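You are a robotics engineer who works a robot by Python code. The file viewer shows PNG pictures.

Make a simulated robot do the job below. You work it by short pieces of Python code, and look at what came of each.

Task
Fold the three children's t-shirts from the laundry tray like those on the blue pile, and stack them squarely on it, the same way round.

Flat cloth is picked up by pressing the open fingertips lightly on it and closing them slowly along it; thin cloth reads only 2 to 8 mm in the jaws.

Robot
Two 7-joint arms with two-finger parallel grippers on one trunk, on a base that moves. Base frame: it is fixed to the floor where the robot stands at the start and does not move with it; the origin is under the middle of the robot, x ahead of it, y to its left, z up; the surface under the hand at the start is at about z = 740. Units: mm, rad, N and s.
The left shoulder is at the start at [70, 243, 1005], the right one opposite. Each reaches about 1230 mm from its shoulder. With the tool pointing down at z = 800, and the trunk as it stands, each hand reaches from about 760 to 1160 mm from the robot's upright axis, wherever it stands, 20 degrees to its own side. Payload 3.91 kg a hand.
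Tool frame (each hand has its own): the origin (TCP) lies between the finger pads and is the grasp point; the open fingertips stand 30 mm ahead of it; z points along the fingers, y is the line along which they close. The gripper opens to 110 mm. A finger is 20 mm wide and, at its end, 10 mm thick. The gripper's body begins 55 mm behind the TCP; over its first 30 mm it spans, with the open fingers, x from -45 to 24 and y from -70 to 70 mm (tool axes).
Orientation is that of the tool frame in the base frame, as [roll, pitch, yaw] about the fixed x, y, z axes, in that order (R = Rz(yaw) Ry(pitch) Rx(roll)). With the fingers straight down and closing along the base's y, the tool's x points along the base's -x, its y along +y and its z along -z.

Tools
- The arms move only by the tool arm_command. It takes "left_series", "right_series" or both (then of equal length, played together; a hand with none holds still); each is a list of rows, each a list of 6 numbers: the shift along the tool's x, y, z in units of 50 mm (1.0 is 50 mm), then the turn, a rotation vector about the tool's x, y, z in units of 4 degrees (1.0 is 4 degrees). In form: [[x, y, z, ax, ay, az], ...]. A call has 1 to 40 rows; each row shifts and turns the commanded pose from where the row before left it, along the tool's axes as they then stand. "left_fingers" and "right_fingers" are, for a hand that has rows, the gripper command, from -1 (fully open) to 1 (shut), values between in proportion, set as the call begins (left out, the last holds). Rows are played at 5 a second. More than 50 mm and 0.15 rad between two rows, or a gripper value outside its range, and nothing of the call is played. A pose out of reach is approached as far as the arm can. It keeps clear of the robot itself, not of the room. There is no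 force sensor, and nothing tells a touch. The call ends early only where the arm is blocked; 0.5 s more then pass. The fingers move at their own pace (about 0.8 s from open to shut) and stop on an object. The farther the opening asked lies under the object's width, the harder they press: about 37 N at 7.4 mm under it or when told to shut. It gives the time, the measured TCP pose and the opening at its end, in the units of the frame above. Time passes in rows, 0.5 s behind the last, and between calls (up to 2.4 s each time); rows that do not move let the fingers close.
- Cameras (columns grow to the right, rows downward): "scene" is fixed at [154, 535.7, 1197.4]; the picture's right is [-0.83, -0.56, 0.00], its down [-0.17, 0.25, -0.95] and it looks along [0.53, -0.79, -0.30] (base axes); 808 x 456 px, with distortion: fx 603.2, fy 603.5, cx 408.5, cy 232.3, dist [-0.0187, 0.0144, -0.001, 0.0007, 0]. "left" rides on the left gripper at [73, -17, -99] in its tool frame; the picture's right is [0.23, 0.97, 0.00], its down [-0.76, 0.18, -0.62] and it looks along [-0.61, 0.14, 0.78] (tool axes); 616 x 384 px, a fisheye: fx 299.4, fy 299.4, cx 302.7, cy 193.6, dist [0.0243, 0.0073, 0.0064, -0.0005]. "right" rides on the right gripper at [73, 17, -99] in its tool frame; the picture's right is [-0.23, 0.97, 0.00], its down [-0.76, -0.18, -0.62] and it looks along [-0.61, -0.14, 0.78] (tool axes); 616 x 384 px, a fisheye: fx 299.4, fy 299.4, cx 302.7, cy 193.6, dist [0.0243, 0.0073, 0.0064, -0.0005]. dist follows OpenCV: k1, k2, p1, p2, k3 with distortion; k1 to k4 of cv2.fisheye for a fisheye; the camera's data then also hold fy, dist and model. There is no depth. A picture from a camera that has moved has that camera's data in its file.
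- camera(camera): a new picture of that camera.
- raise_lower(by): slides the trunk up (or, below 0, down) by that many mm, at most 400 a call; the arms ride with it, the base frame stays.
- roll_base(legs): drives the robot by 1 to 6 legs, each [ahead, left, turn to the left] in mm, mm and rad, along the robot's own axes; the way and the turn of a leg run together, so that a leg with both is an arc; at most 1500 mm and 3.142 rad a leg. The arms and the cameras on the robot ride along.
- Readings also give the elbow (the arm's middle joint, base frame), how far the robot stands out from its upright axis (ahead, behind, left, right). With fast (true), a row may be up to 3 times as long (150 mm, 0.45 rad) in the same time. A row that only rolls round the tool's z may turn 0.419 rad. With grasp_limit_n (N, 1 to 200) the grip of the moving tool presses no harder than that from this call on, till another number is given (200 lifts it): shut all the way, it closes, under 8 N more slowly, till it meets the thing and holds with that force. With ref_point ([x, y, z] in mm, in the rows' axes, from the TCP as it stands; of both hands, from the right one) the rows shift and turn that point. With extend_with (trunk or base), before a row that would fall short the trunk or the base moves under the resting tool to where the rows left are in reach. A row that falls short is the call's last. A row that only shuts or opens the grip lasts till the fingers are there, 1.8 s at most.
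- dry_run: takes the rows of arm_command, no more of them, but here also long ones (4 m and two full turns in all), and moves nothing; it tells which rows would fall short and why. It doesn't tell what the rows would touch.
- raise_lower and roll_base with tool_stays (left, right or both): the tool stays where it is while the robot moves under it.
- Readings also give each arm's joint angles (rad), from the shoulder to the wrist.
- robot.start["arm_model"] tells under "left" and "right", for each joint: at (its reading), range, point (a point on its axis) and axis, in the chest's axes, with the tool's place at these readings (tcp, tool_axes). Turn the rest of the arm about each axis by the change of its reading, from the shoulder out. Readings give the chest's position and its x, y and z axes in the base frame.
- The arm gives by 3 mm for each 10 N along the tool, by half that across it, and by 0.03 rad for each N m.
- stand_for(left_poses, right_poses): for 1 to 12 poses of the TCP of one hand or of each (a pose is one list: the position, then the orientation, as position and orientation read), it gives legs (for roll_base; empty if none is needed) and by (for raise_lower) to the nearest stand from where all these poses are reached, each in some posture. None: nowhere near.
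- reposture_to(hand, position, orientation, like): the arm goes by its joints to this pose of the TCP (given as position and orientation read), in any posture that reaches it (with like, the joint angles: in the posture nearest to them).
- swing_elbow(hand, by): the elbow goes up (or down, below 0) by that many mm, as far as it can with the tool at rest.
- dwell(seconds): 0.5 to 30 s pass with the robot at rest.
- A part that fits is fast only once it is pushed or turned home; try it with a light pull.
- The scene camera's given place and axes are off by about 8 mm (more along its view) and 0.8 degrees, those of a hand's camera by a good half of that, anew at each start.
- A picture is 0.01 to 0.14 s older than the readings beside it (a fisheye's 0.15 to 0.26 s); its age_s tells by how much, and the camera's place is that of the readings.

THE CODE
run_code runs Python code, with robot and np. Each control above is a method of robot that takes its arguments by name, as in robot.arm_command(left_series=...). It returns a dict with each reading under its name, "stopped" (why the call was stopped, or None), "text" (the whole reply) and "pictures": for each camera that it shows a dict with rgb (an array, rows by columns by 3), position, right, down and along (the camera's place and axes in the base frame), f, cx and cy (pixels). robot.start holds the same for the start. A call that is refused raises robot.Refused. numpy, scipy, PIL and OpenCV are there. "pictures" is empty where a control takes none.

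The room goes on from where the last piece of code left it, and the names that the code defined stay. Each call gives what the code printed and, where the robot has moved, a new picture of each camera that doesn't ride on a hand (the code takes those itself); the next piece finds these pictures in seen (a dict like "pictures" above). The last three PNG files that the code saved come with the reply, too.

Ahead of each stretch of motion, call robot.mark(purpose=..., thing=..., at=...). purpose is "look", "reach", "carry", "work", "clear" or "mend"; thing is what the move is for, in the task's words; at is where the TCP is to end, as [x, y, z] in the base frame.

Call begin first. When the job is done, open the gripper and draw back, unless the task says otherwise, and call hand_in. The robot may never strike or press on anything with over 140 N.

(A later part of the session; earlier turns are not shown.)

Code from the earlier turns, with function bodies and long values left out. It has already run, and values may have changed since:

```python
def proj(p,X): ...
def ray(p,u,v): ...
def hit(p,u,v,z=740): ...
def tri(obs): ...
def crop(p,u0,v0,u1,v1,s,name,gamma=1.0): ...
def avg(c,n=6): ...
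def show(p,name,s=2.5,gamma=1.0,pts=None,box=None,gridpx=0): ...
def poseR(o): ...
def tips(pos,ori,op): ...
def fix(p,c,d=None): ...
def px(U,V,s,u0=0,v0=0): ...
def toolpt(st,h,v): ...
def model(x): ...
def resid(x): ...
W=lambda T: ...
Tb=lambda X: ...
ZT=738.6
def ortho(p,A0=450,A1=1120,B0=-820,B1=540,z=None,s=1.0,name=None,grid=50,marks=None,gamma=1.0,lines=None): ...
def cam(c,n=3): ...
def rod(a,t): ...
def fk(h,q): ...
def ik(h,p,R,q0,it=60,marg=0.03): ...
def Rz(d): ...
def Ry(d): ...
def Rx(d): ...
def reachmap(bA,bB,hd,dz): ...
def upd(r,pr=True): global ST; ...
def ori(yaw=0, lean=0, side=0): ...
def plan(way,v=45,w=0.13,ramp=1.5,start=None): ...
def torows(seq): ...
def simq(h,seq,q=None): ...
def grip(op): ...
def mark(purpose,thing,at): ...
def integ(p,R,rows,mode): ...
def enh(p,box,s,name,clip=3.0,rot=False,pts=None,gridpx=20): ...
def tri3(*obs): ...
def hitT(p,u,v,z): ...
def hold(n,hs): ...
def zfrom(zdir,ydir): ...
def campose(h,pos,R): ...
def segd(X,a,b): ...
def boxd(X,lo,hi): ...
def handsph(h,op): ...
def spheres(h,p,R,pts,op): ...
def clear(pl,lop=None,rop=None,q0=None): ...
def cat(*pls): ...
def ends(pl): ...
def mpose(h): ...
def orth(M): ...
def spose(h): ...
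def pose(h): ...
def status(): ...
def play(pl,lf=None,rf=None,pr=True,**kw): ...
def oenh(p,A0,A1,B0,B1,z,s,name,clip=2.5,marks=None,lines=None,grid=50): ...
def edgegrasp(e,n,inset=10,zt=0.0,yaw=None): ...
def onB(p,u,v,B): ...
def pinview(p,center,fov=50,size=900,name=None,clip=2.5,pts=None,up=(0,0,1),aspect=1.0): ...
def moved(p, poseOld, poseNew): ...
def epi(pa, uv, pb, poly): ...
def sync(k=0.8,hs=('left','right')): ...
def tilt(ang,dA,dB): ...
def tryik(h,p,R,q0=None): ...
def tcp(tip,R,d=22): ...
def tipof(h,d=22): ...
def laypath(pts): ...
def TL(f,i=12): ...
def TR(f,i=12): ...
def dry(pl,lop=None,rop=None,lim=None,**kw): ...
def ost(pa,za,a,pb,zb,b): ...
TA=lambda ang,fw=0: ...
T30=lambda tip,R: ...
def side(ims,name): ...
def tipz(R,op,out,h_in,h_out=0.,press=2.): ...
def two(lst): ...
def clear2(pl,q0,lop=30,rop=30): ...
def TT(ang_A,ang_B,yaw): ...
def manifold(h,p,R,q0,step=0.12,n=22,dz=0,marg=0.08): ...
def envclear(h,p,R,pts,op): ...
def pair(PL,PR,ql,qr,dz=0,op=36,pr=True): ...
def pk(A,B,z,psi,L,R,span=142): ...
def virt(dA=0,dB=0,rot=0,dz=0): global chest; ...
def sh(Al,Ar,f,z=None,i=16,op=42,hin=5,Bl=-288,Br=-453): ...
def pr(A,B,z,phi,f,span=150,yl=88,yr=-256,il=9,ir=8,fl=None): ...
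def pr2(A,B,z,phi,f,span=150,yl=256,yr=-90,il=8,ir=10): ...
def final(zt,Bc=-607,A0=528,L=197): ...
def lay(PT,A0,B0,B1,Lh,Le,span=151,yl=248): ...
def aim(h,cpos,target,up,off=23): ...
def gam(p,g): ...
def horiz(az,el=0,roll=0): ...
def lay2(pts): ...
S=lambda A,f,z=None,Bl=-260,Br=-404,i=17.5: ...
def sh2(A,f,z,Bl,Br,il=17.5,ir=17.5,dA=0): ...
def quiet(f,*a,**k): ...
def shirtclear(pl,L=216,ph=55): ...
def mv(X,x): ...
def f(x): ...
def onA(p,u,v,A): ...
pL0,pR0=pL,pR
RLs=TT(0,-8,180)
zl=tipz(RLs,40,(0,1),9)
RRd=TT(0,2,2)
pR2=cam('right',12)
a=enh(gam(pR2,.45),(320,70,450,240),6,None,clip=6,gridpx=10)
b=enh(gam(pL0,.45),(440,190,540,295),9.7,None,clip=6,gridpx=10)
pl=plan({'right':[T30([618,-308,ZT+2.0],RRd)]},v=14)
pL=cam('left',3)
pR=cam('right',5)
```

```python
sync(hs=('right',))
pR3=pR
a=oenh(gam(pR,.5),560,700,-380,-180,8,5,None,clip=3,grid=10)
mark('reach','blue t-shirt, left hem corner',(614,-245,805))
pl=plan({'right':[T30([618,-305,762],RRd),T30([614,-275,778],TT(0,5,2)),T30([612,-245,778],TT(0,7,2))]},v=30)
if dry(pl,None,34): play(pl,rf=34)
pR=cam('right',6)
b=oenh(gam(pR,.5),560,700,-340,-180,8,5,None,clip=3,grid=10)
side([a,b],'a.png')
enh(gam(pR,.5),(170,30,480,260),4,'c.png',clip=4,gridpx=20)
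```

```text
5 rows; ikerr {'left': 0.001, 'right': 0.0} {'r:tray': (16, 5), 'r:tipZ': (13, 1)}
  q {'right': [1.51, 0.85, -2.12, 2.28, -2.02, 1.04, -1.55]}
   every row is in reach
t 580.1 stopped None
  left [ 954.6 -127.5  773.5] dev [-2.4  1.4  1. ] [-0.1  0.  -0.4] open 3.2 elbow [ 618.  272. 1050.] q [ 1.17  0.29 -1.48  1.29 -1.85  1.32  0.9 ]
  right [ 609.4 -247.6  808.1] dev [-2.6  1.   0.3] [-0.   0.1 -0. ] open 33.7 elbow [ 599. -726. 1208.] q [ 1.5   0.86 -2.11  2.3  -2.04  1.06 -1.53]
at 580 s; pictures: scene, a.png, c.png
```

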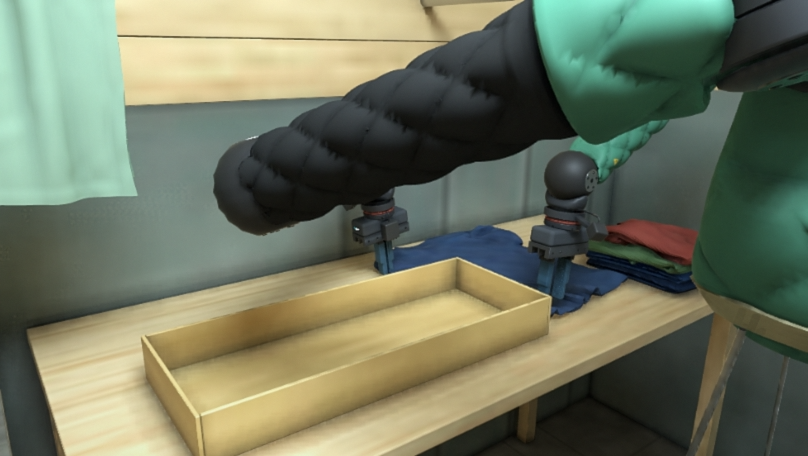

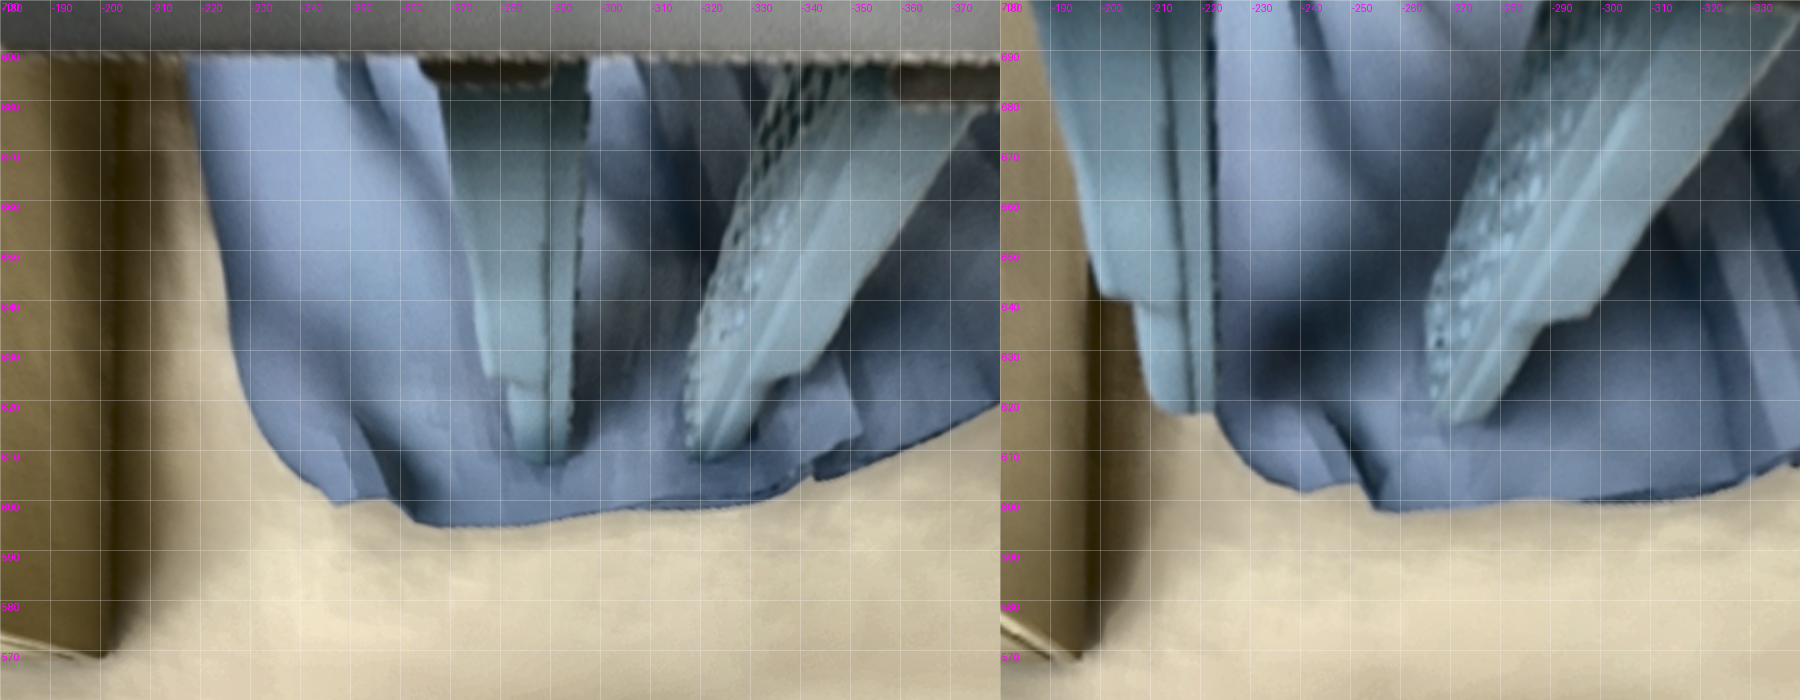

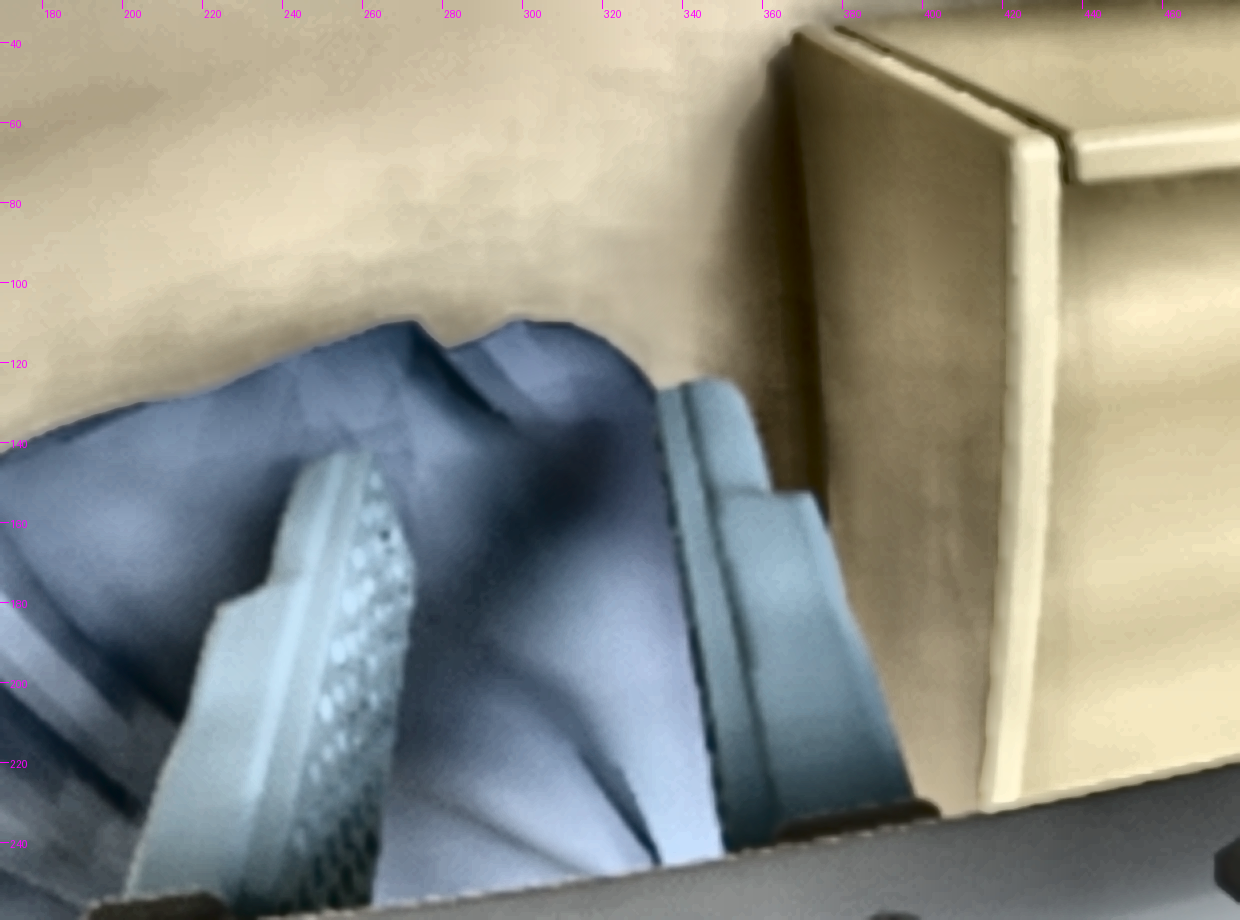

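```python
sync(hs=('right',))
RRp=TT(0,4,3)
mark('reach','blue t-shirt, left hem corner',(618,-234,770))
pl=plan({'right':[T30([618,-233,762],RRp),T30([618,-232,ZT+1.5],RRp)]},v=18)
if dry(pl,None,28,lim={'tray':0}): play(pl,rf=28,pr=False)
p1=cam('right',3)
play(hold(2,['right']),rf=0)
pR=cam('right',3)
side([enh(gam(p1,.5),(170,30,480,260),3,None,clip=4,gridpx=20),enh(gam(pR,.5),(170,30,480,260),3,None,clip=4,gridpx=20)],'c.png')
```

```text
4 rows; ikerr {'left': 0.001, 'right': 0.001} {'r:tray': (3, 4), 'r:tipZ': (0, 4)}
  q {'right': [1.46, 0.78, -2.12, 2.21, -2.06, 1.07, -1.53]}
   every row is in reach
t 586.8 stopped None
  left [ 954.9 -127.5  773.6] dev [-2.1  1.3  1.1] [-0.1  0.1 -0.4] open 3.2 elbow [ 621.  272. 1046.] q [ 1.17  0.29 -1.48  1.29 -1.85  1.32  0.9 ]
  right [ 617.5 -234.2  773.3] dev [-0.5 -0.1  3.3] [-0.3 -0.2 -0.1] open 2.4 elbow [ 623. -692. 1190.] q [ 1.47  0.78 -2.13  2.24 -2.07  1.08 -1.5 ]
at 587 s; pictures: scene, c.png
```

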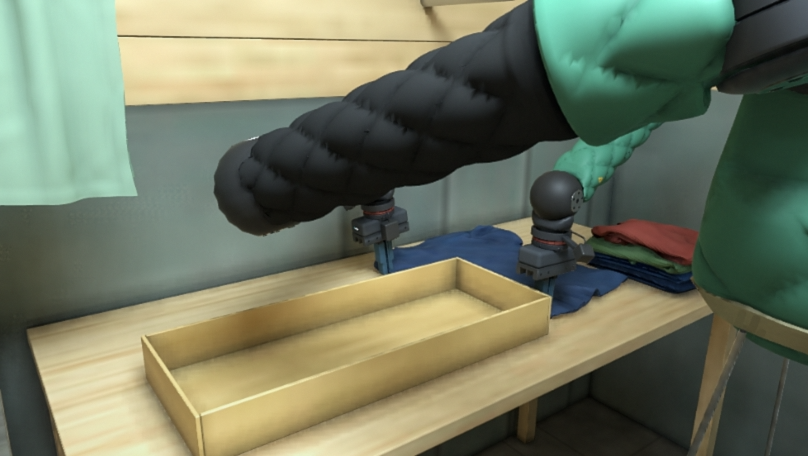

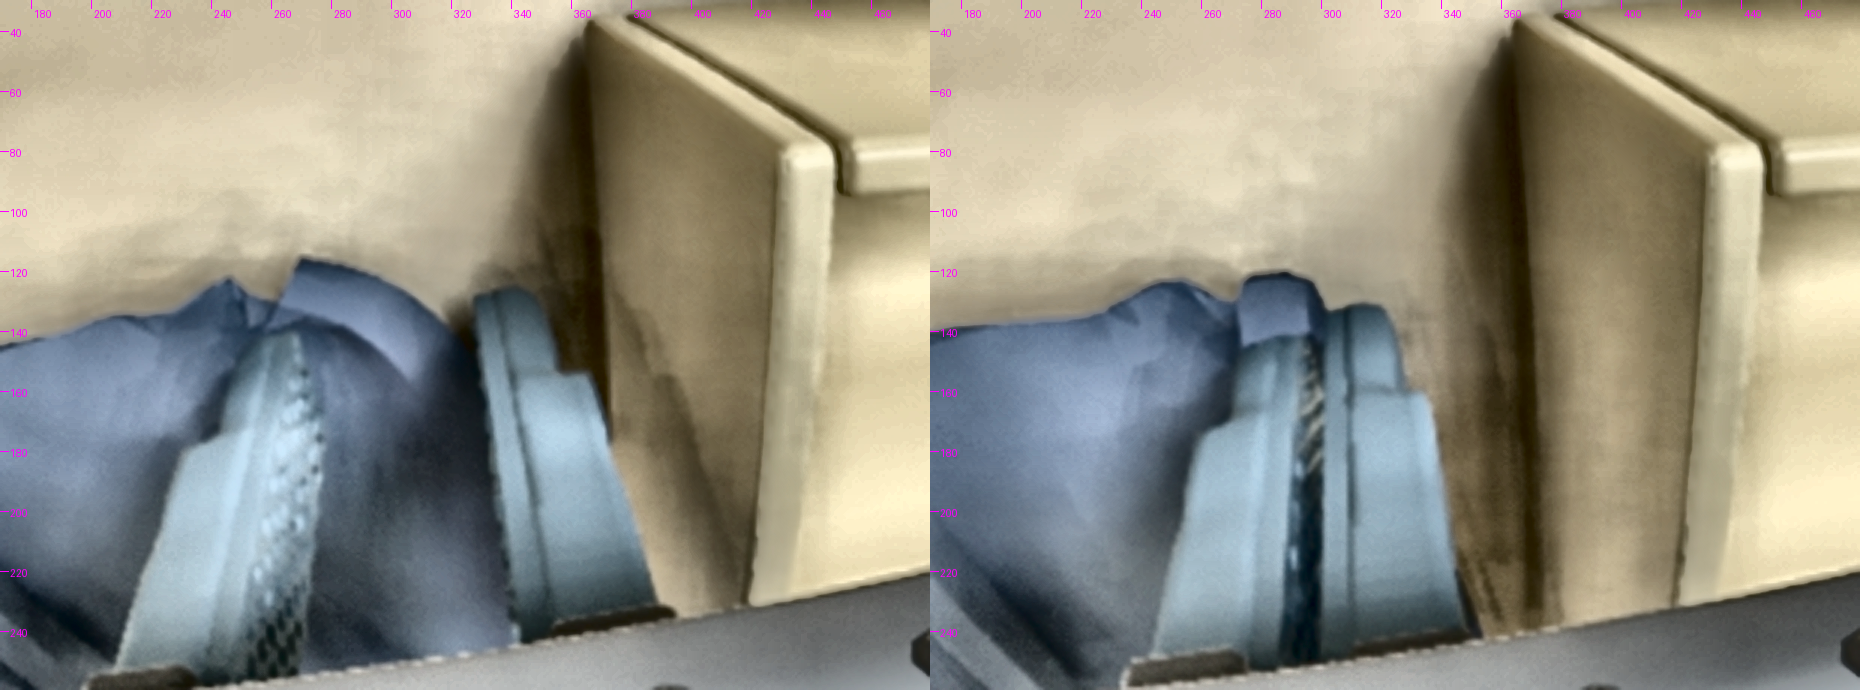

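```python
sync()
mark('work','blue t-shirt, fold the left side over',(612,-205,865))
pl=plan({'left':[T30([957,-136,775],TT(0,-8,180)),T30([955,-142,800],TT(0,-7,180)),T30([955,-150,818],TT(0,-6,180))],
         'right':[T30([616,-224,780],TT(0,4,3)),T30([614,-216,815],TT(0,2,2)),T30([613,-203,836],TT(0,-2,1))]},v=22)
if dry(pl,lim={'tray':0}): play(pl)
pS=cam('scene',4); pL=cam('left',4); pR=cam('right',4)
a=oenh(gam(pL,.6),560,1100,-600,-40,6,1.7,None,clip=3); b=oenh(gam(pR,.6),560,1100,-600,-40,6,1.7,None,clip=3)
side([a,b],'a.png')
enh(gam(pS,.55),(340,170,700,340),5,'b.png',clip=3,gridpx=20)
side([enh(gam(pL,.6),(0,0,616,384),1.6,None,clip=2.5,gridpx=50),enh(gam(pR,.6),(0,0,616,384),1.6,None,clip=2.5,gridpx=50)],'c.png')
```

```text
7 rows; ikerr {'left': 0.0, 'right': 0.001} {'l:towel': (80, 5), 'l:back': (33, 3), 'l:tipZ': (11, 1), 'r:tray': (10, 3), 'r:tipZ': (11, 1)}
  q {'left': [1.24, 0.26, -1.47, 1.32, -1.82, 1.42, 0.95], 'right': [1.59, 0.7, -2.06, 2.29, -1.88, 1.24, -1.42]}
   every row is in reach
t 589.3 stopped None
  left [ 956.7 -145.   849.9] dev [1.7 1.9 2.1] [ 0.1 -0.1 -0. ] open 3.2 elbow [ 636.  267. 1084.] q [ 1.25  0.28 -1.47  1.35 -1.82  1.43  0.97]
  right [ 613.4 -202.6  862.7] dev [ 0.4 -0.6 -3.3] [-0.  -0.1 -0. ] open 2.4 elbow [ 651. -658. 1244.] q [ 1.61  0.7  -2.06  2.32 -1.88  1.25 -1.4 ]
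at 589 s; pictures: scene, a.png, b.png, c.png
```

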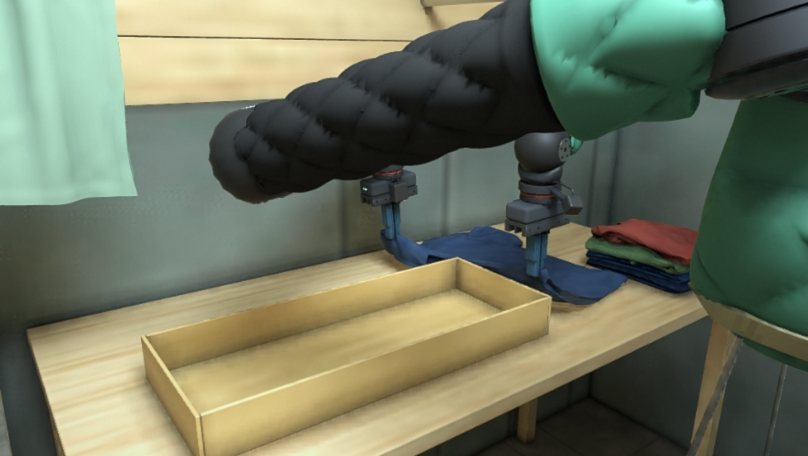

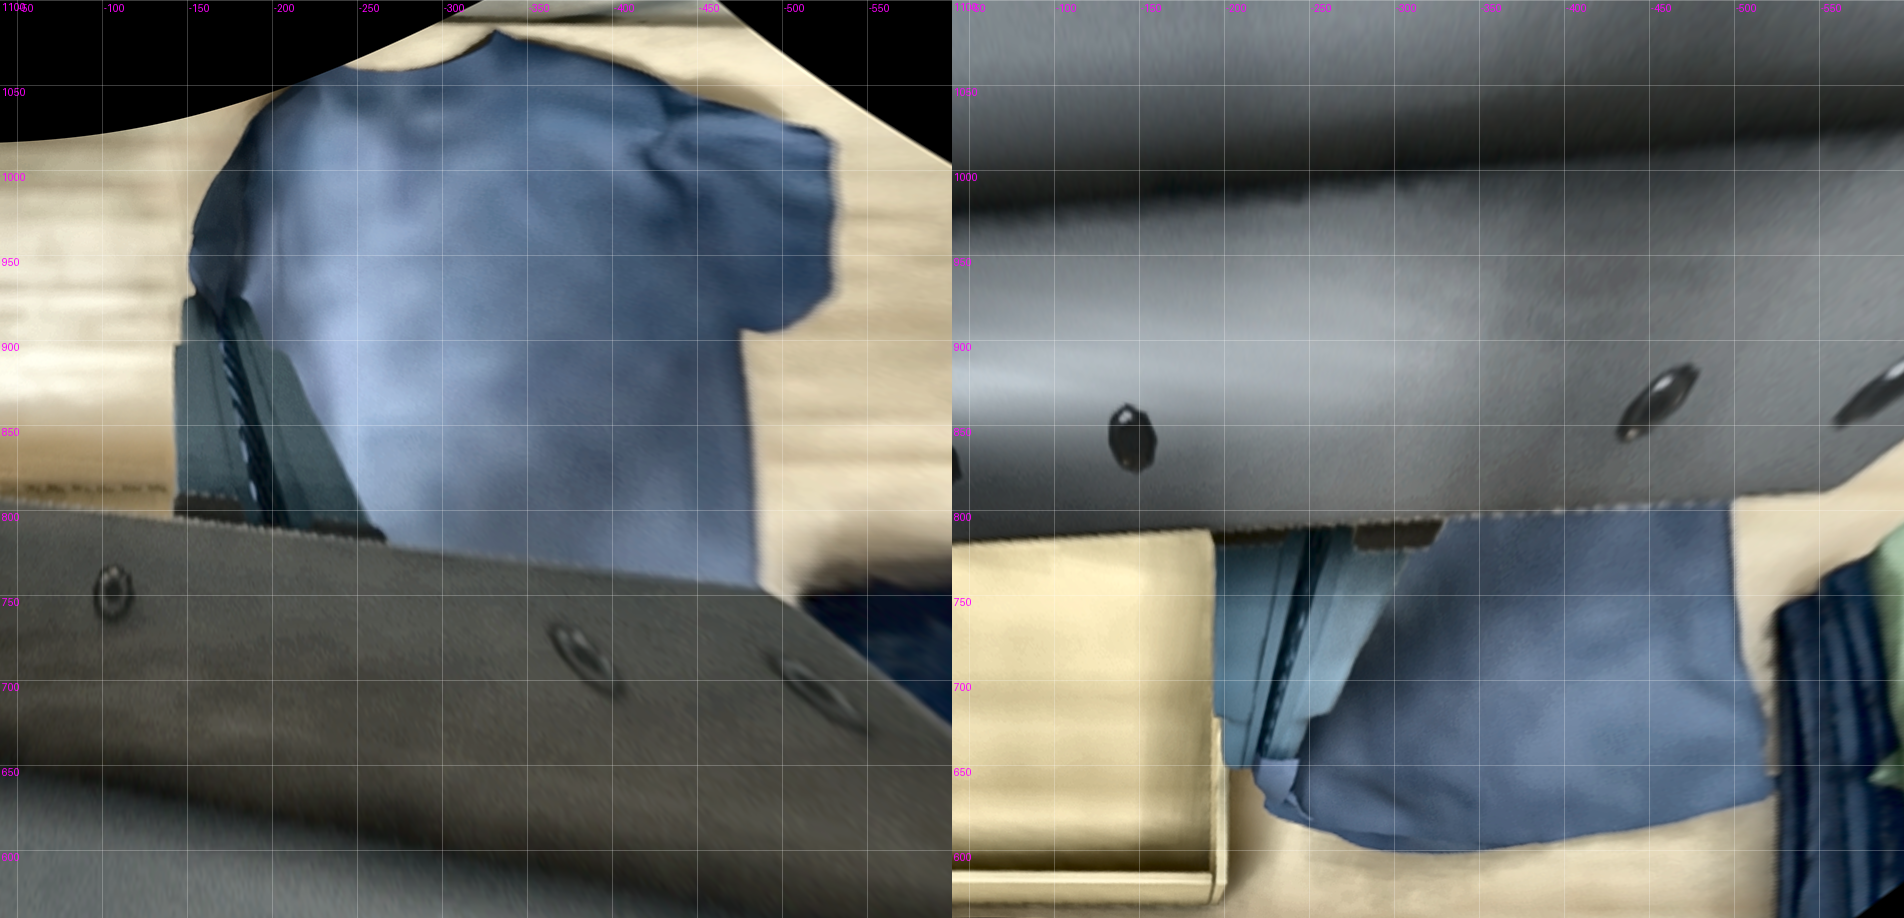

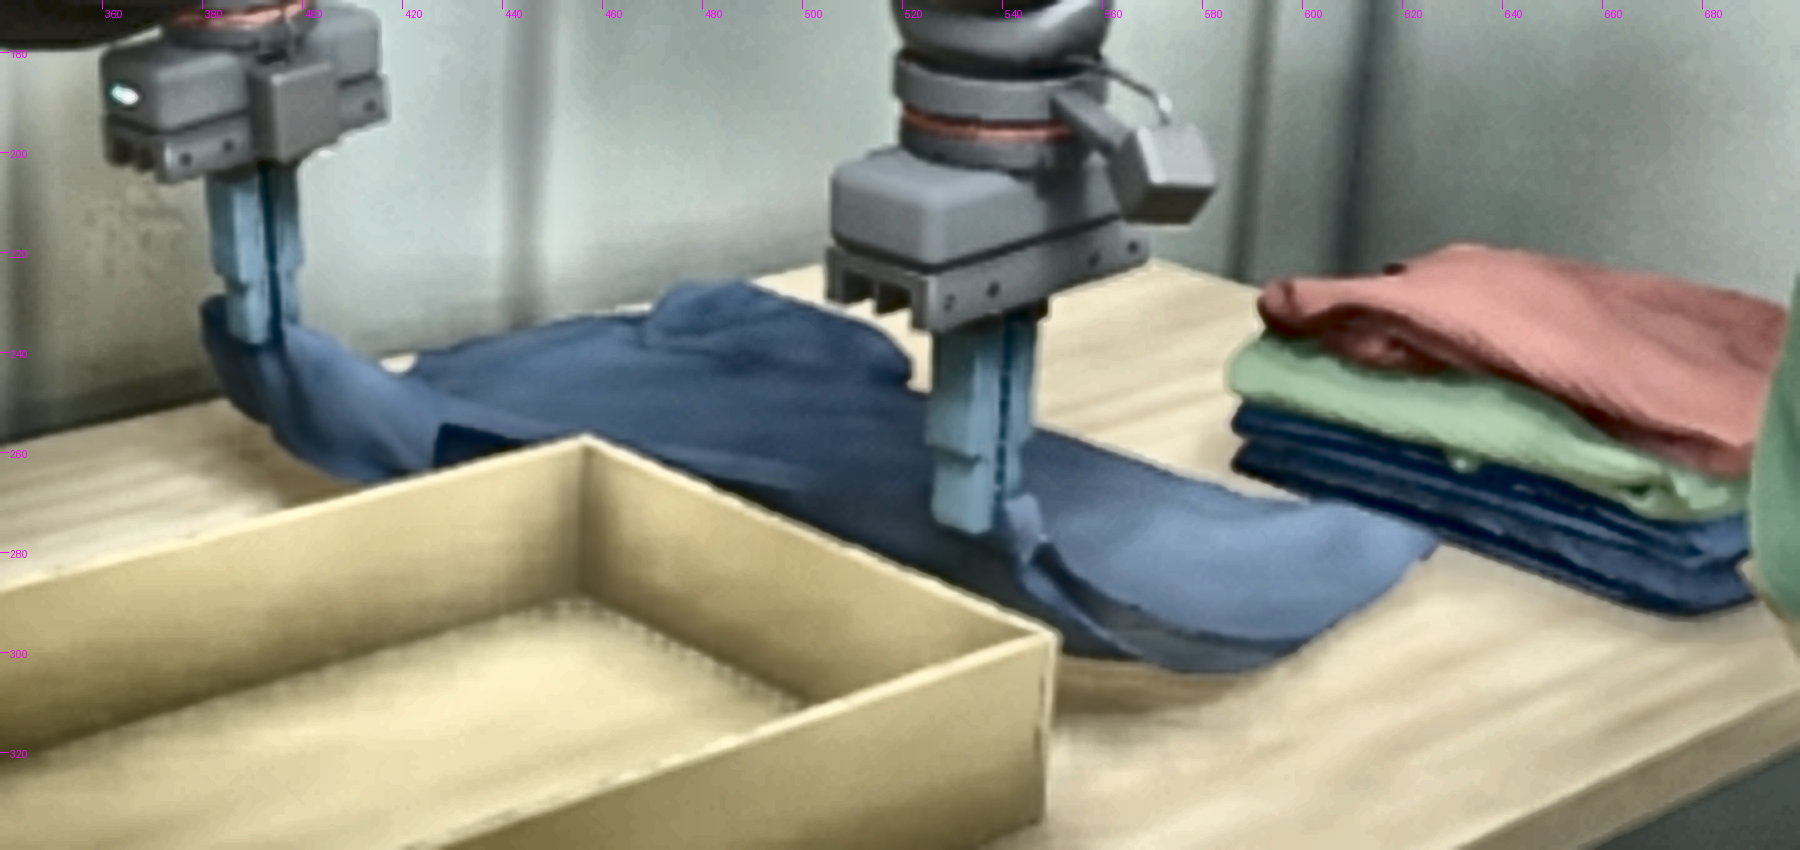

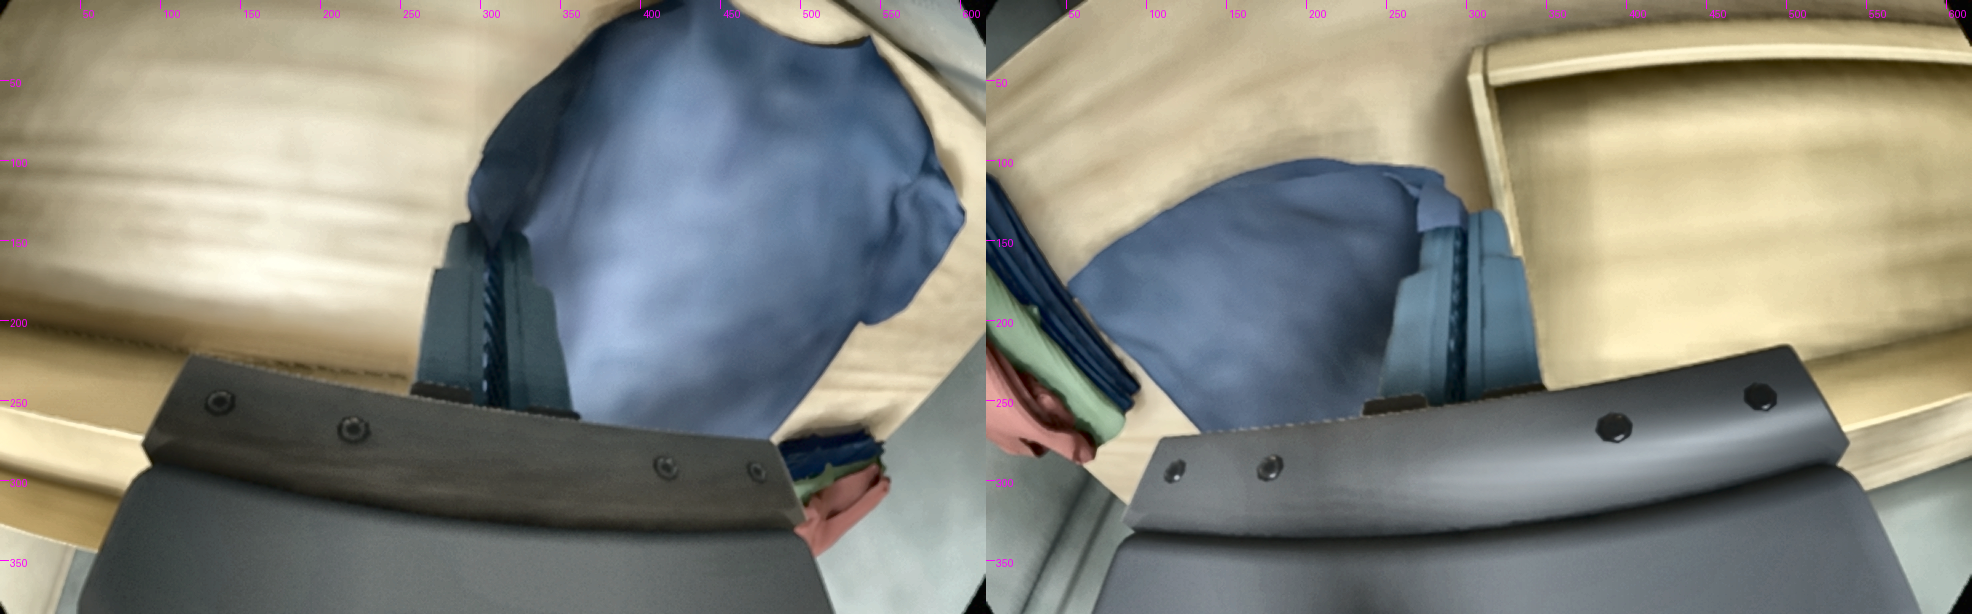

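```python
sync()
mark('work','blue t-shirt, square the hem and fold the left side over',(620,-188,908))
pl=plan({'left':[T30([955,-168,826],TT(0,-4,180))],
         'right':[T30([620,-188,878],TT(0,-3,0))]},v=18)
if dry(pl,lim={'tray':0}): play(pl)
pS=cam('scene',4); pL=cam('left',4); pR=cam('right',4)
a=oenh(gam(pL,.6),560,1100,-600,-40,6,1.7,None,clip=3); b=oenh(gam(pR,.6),560,1100,-600,-40,6,1.7,None,clip=3)
side([a,b],'a.png')
enh(gam(pS,.55),(340,170,700,340),5,'b.png',clip=3,gridpx=20)
```

```text
5 rows; ikerr {'left': 0.0, 'right': 0.001} {'l:towel': (79, 1), 'l:back': (33, 1), 'r:tray': (29, 1)}
  q {'left': [1.26, 0.23, -1.48, 1.31, -1.83, 1.45, 0.98], 'right': [1.66, 0.68, -2.01, 2.31, -1.78, 1.29, -1.4]}
   every row is in reach
t 590.7 stopped None
  left [ 955.8 -167.7  855.8] dev [ 0.8 -1.8 -0.1] [-0.2  0.1  0. ] open 3.2 elbow [ 644.  247. 1093.] q [ 1.26  0.24 -1.48  1.33 -1.83  1.45  0.99]
  right [ 621.9 -187.5  907.3] dev [ 1.9 -1.1 -0.7] [ 0.2 -0.5 -0.1] open 2.4 elbow [ 657. -646. 1270.] q [ 1.65  0.68 -2.01  2.31 -1.81  1.3  -1.38]
at 591 s; pictures: scene, a.png, b.png
```

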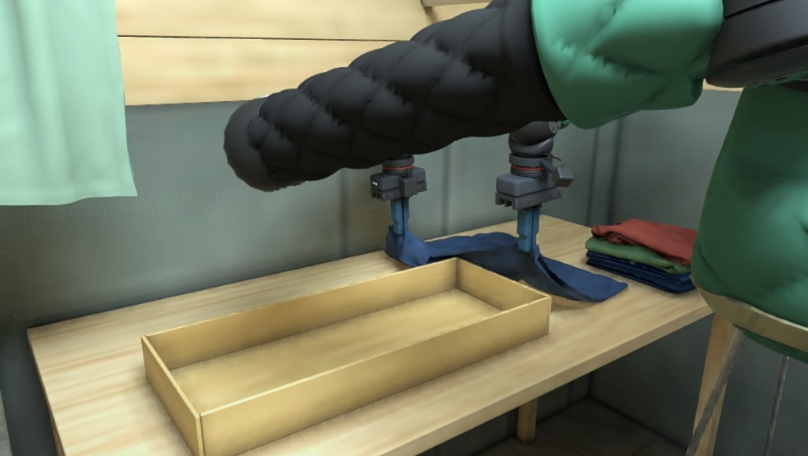

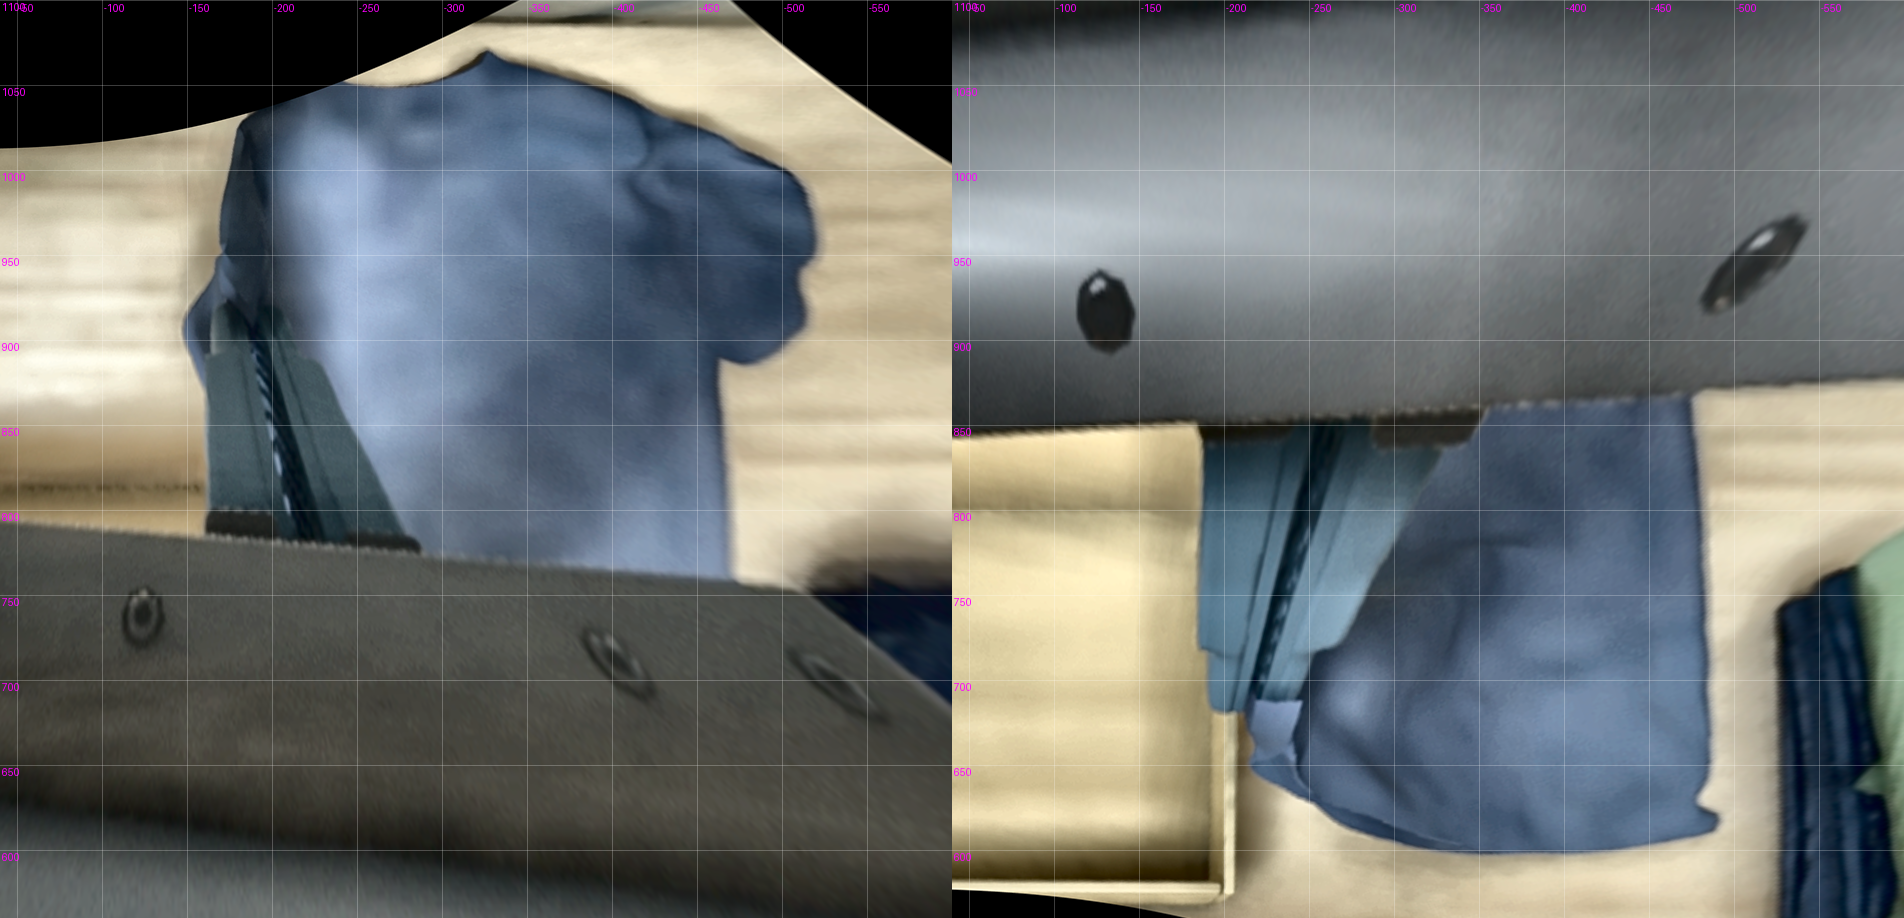

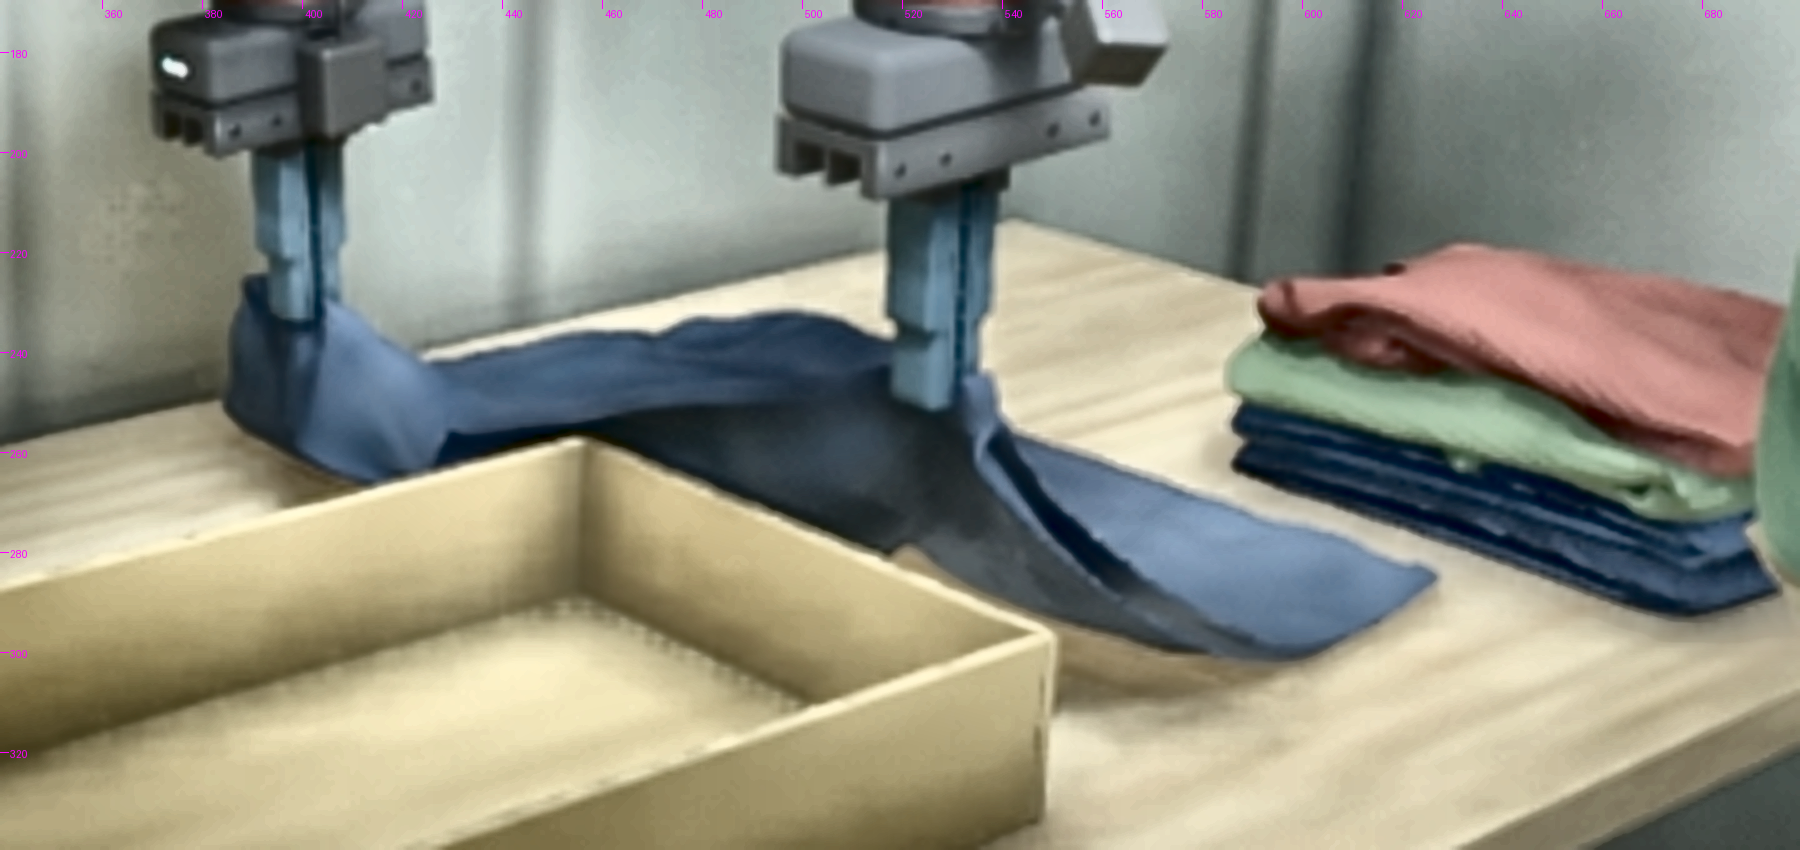

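```python
pS=cam('scene',12)
enh(gam(pS,.45),(370,210,470,280),14,'b.png',clip=5,gridpx=10)
for uv in [(389,226),(385,238),(384,250),(398,259),(413,266),(424,263),(428,256),(424,246),(406,231),(401,256),(402,236)]:
    print(uv,[np.round(onB(pS,*uv,B)-[0,0,ZT]).tolist() for B in(-150,-170)])
enh(gam(pL,.45),(230,20,420,240),5,'c.png',clip=5,gridpx=20)
```

```text
(389, 226) [[971.0, -150.0, 100.0], [999.0, -170.0, 90.0]]
(385, 238) [[985.0, -150.0, 70.0], [1014.0, -170.0, 59.0]]
(384, 250) [[989.0, -150.0, 42.0], [1018.0, -170.0, 30.0]]
(398, 259) [[938.0, -150.0, 36.0], [965.0, -170.0, 24.0]]
(413, 266) [[886.0, -150.0, 36.0], [912.0, -170.0, 24.0]]
(424, 263) [[851.0, -150.0, 53.0], [876.0, -170.0, 42.0]]
(428, 256) [[839.0, -150.0, 72.0], [863.0, -170.0, 61.0]]
(424, 246) [[852.0, -150.0, 89.0], [877.0, -170.0, 78.0]]
(406, 231) [[911.0, -150.0, 104.0], [938.0, -170.0, 94.0]]
(401, 256) [[927.0, -150.0, 46.0], [954.0, -170.0, 34.0]]
(402, 236) [[925.0, -150.0, 90.0], [952.0, -170.0, 80.0]]
at 591 s; pictures: b.png, c.png
```

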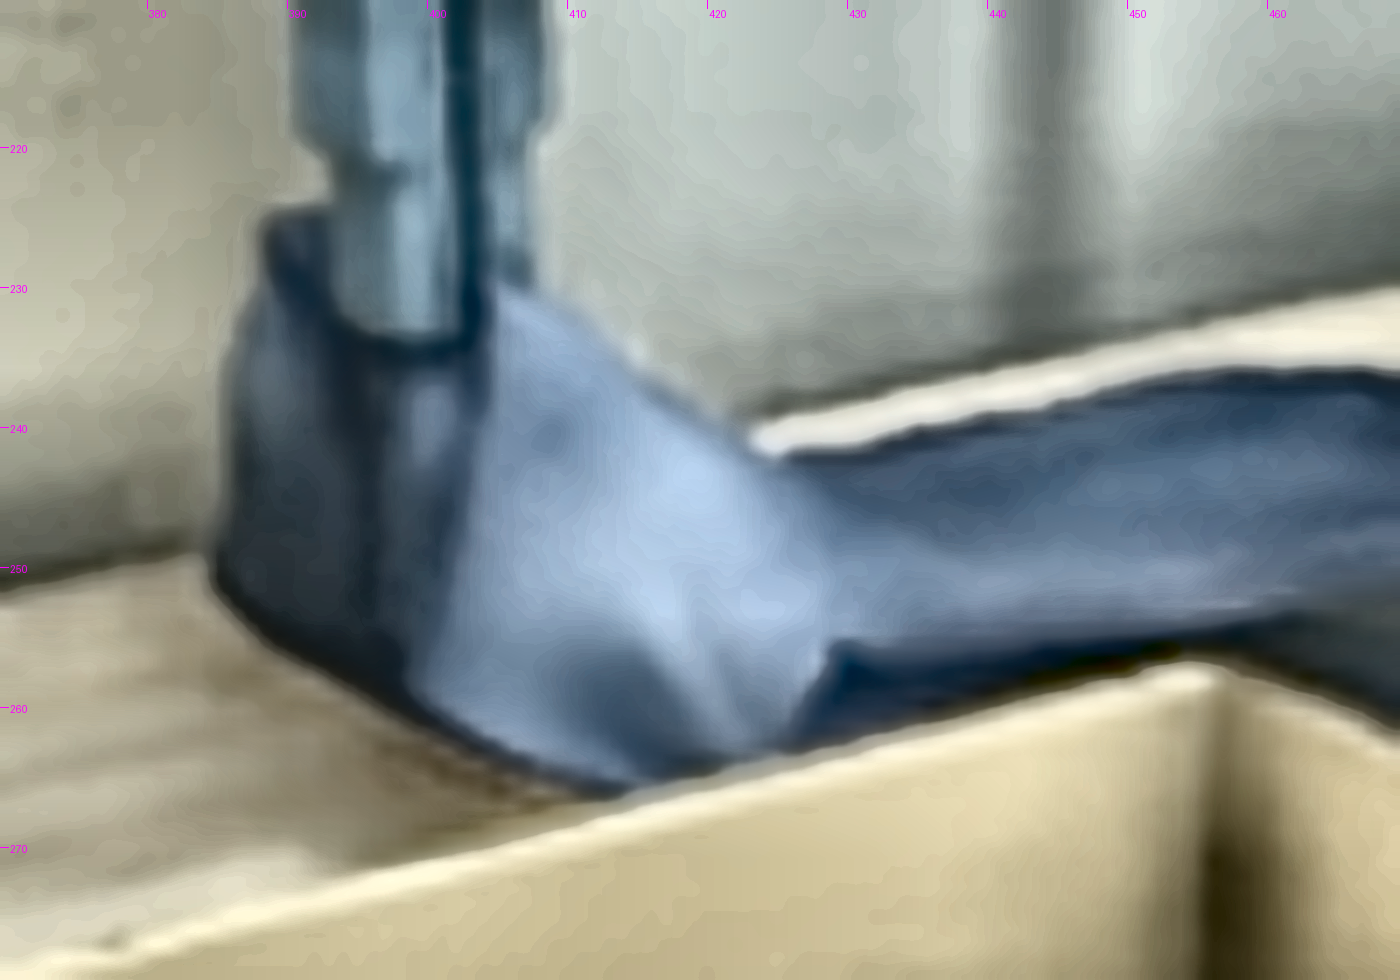

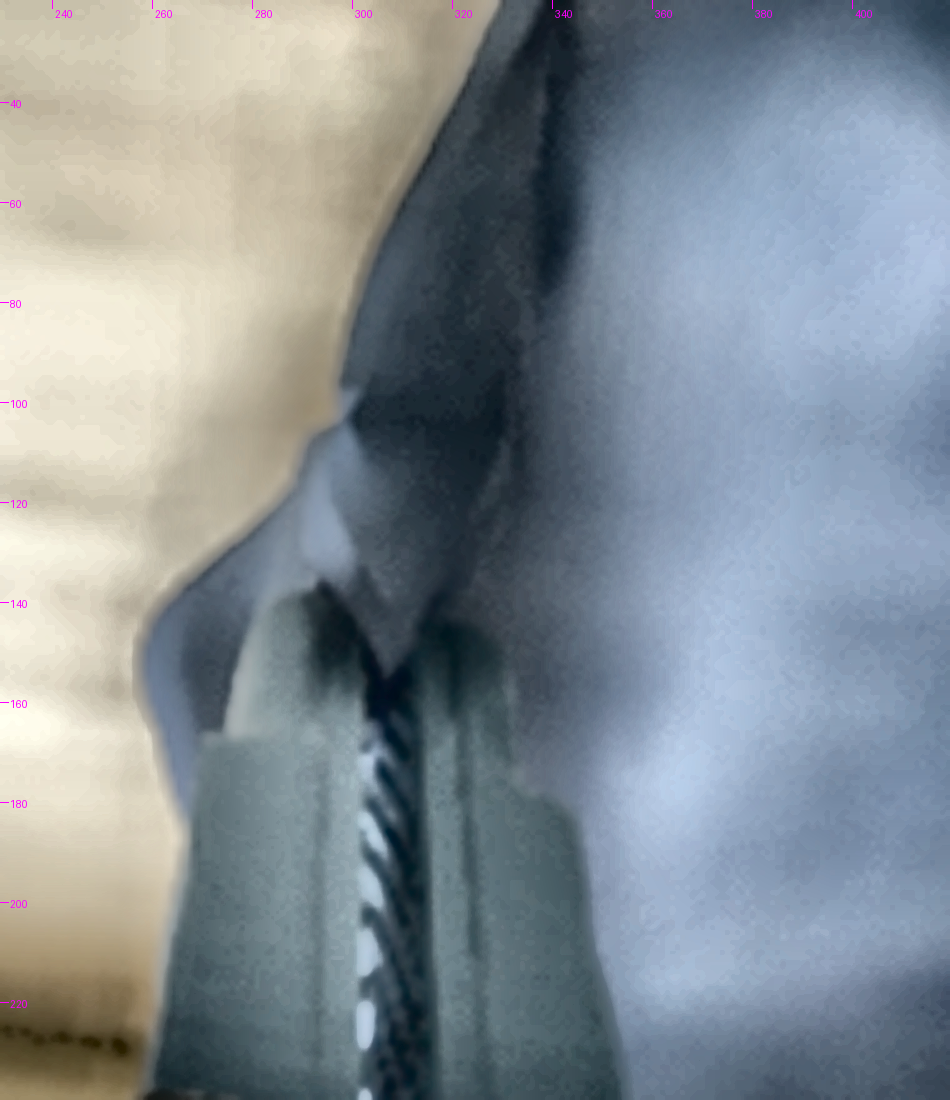

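```python
sync()
mark('work','blue t-shirt, fold the left side over',(612,-298,777))
pl=plan({'left':[T30([954,-172,825],TT(0,-3,180)),T30([953,-182,819],TT(0,0,180)),T30([952,-205,803],TT(1,4,180)),T30([951,-228,778],TT(2,8,180)),T30([951,-236,764],TT(2,10,180))],
         'right':[T30([618,-206,856],TT(0,2,1)),T30([616,-221,821],TT(0,10,2)),T30([614,-251,798],TT(0,20,3)),T30([612,-275,768],TT(0,29,3)),T30([612,-281,753],TT(0,32,3))]},v=26)
if dry(pl,lim={'tray':0}): play(pl)
pS=cam('scene',4); pL=cam('left',6); pR=cam('right',6)
a=oenh(gam(pL,.6),800,1100,-420,-100,10,3,None,clip=3,grid=25); b=oenh(gam(pR,.6),540,840,-500,-180,8,3,None,clip=3,grid=25)
side([a,b],'a.png')
enh(gam(pS,.55),(340,170,700,340),5,'b.png',clip=3,gridpx=20)
side([enh(gam(pL,.6),(0,0,616,384),1.6,None,clip=2.5,gridpx=50),enh(gam(pR,.6),(0,0,616,384),1.6,None,clip=2.5,gridpx=50)],'c.png')
```

```text
9 rows; ikerr {'left': 0.001, 'right': 0.0} {'l:towel': (95, 1), 'l:back': (35, 1), 'l:tipZ': (24, 9), 'r:tray': (20, 4), 'r:tipZ': (10, 9), 'r:bodyZ': (52, 9)}
  q {'left': [1.26, 0.01, -1.62, 1.11, -1.95, 1.52, 1.05], 'right': [1.39, 1.11, -2.11, 2.24, -1.92, 0.56, -1.96]}
   every row is in reach
t 593.4 stopped None
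  left [ 949.9 -241.5  793.1] dev [-0.  -0.3 -0.4] [-0.1 -0.2 -0.1] open 3.2 elbow [ 661.  136. 1087.] q [ 1.27  0.04 -1.62  1.15 -1.95  1.52  1.07]
  right [ 611.1 -294.   780.1] dev [-0.9  2.9  1.7] [ 0.1 -0.3  0.1] open 2.4 elbow [ 493. -817. 1185.] q [ 1.4   1.11 -2.11  2.26 -1.96  0.57 -1.92]
at 593 s; pictures: scene, a.png, b.png, c.png
```

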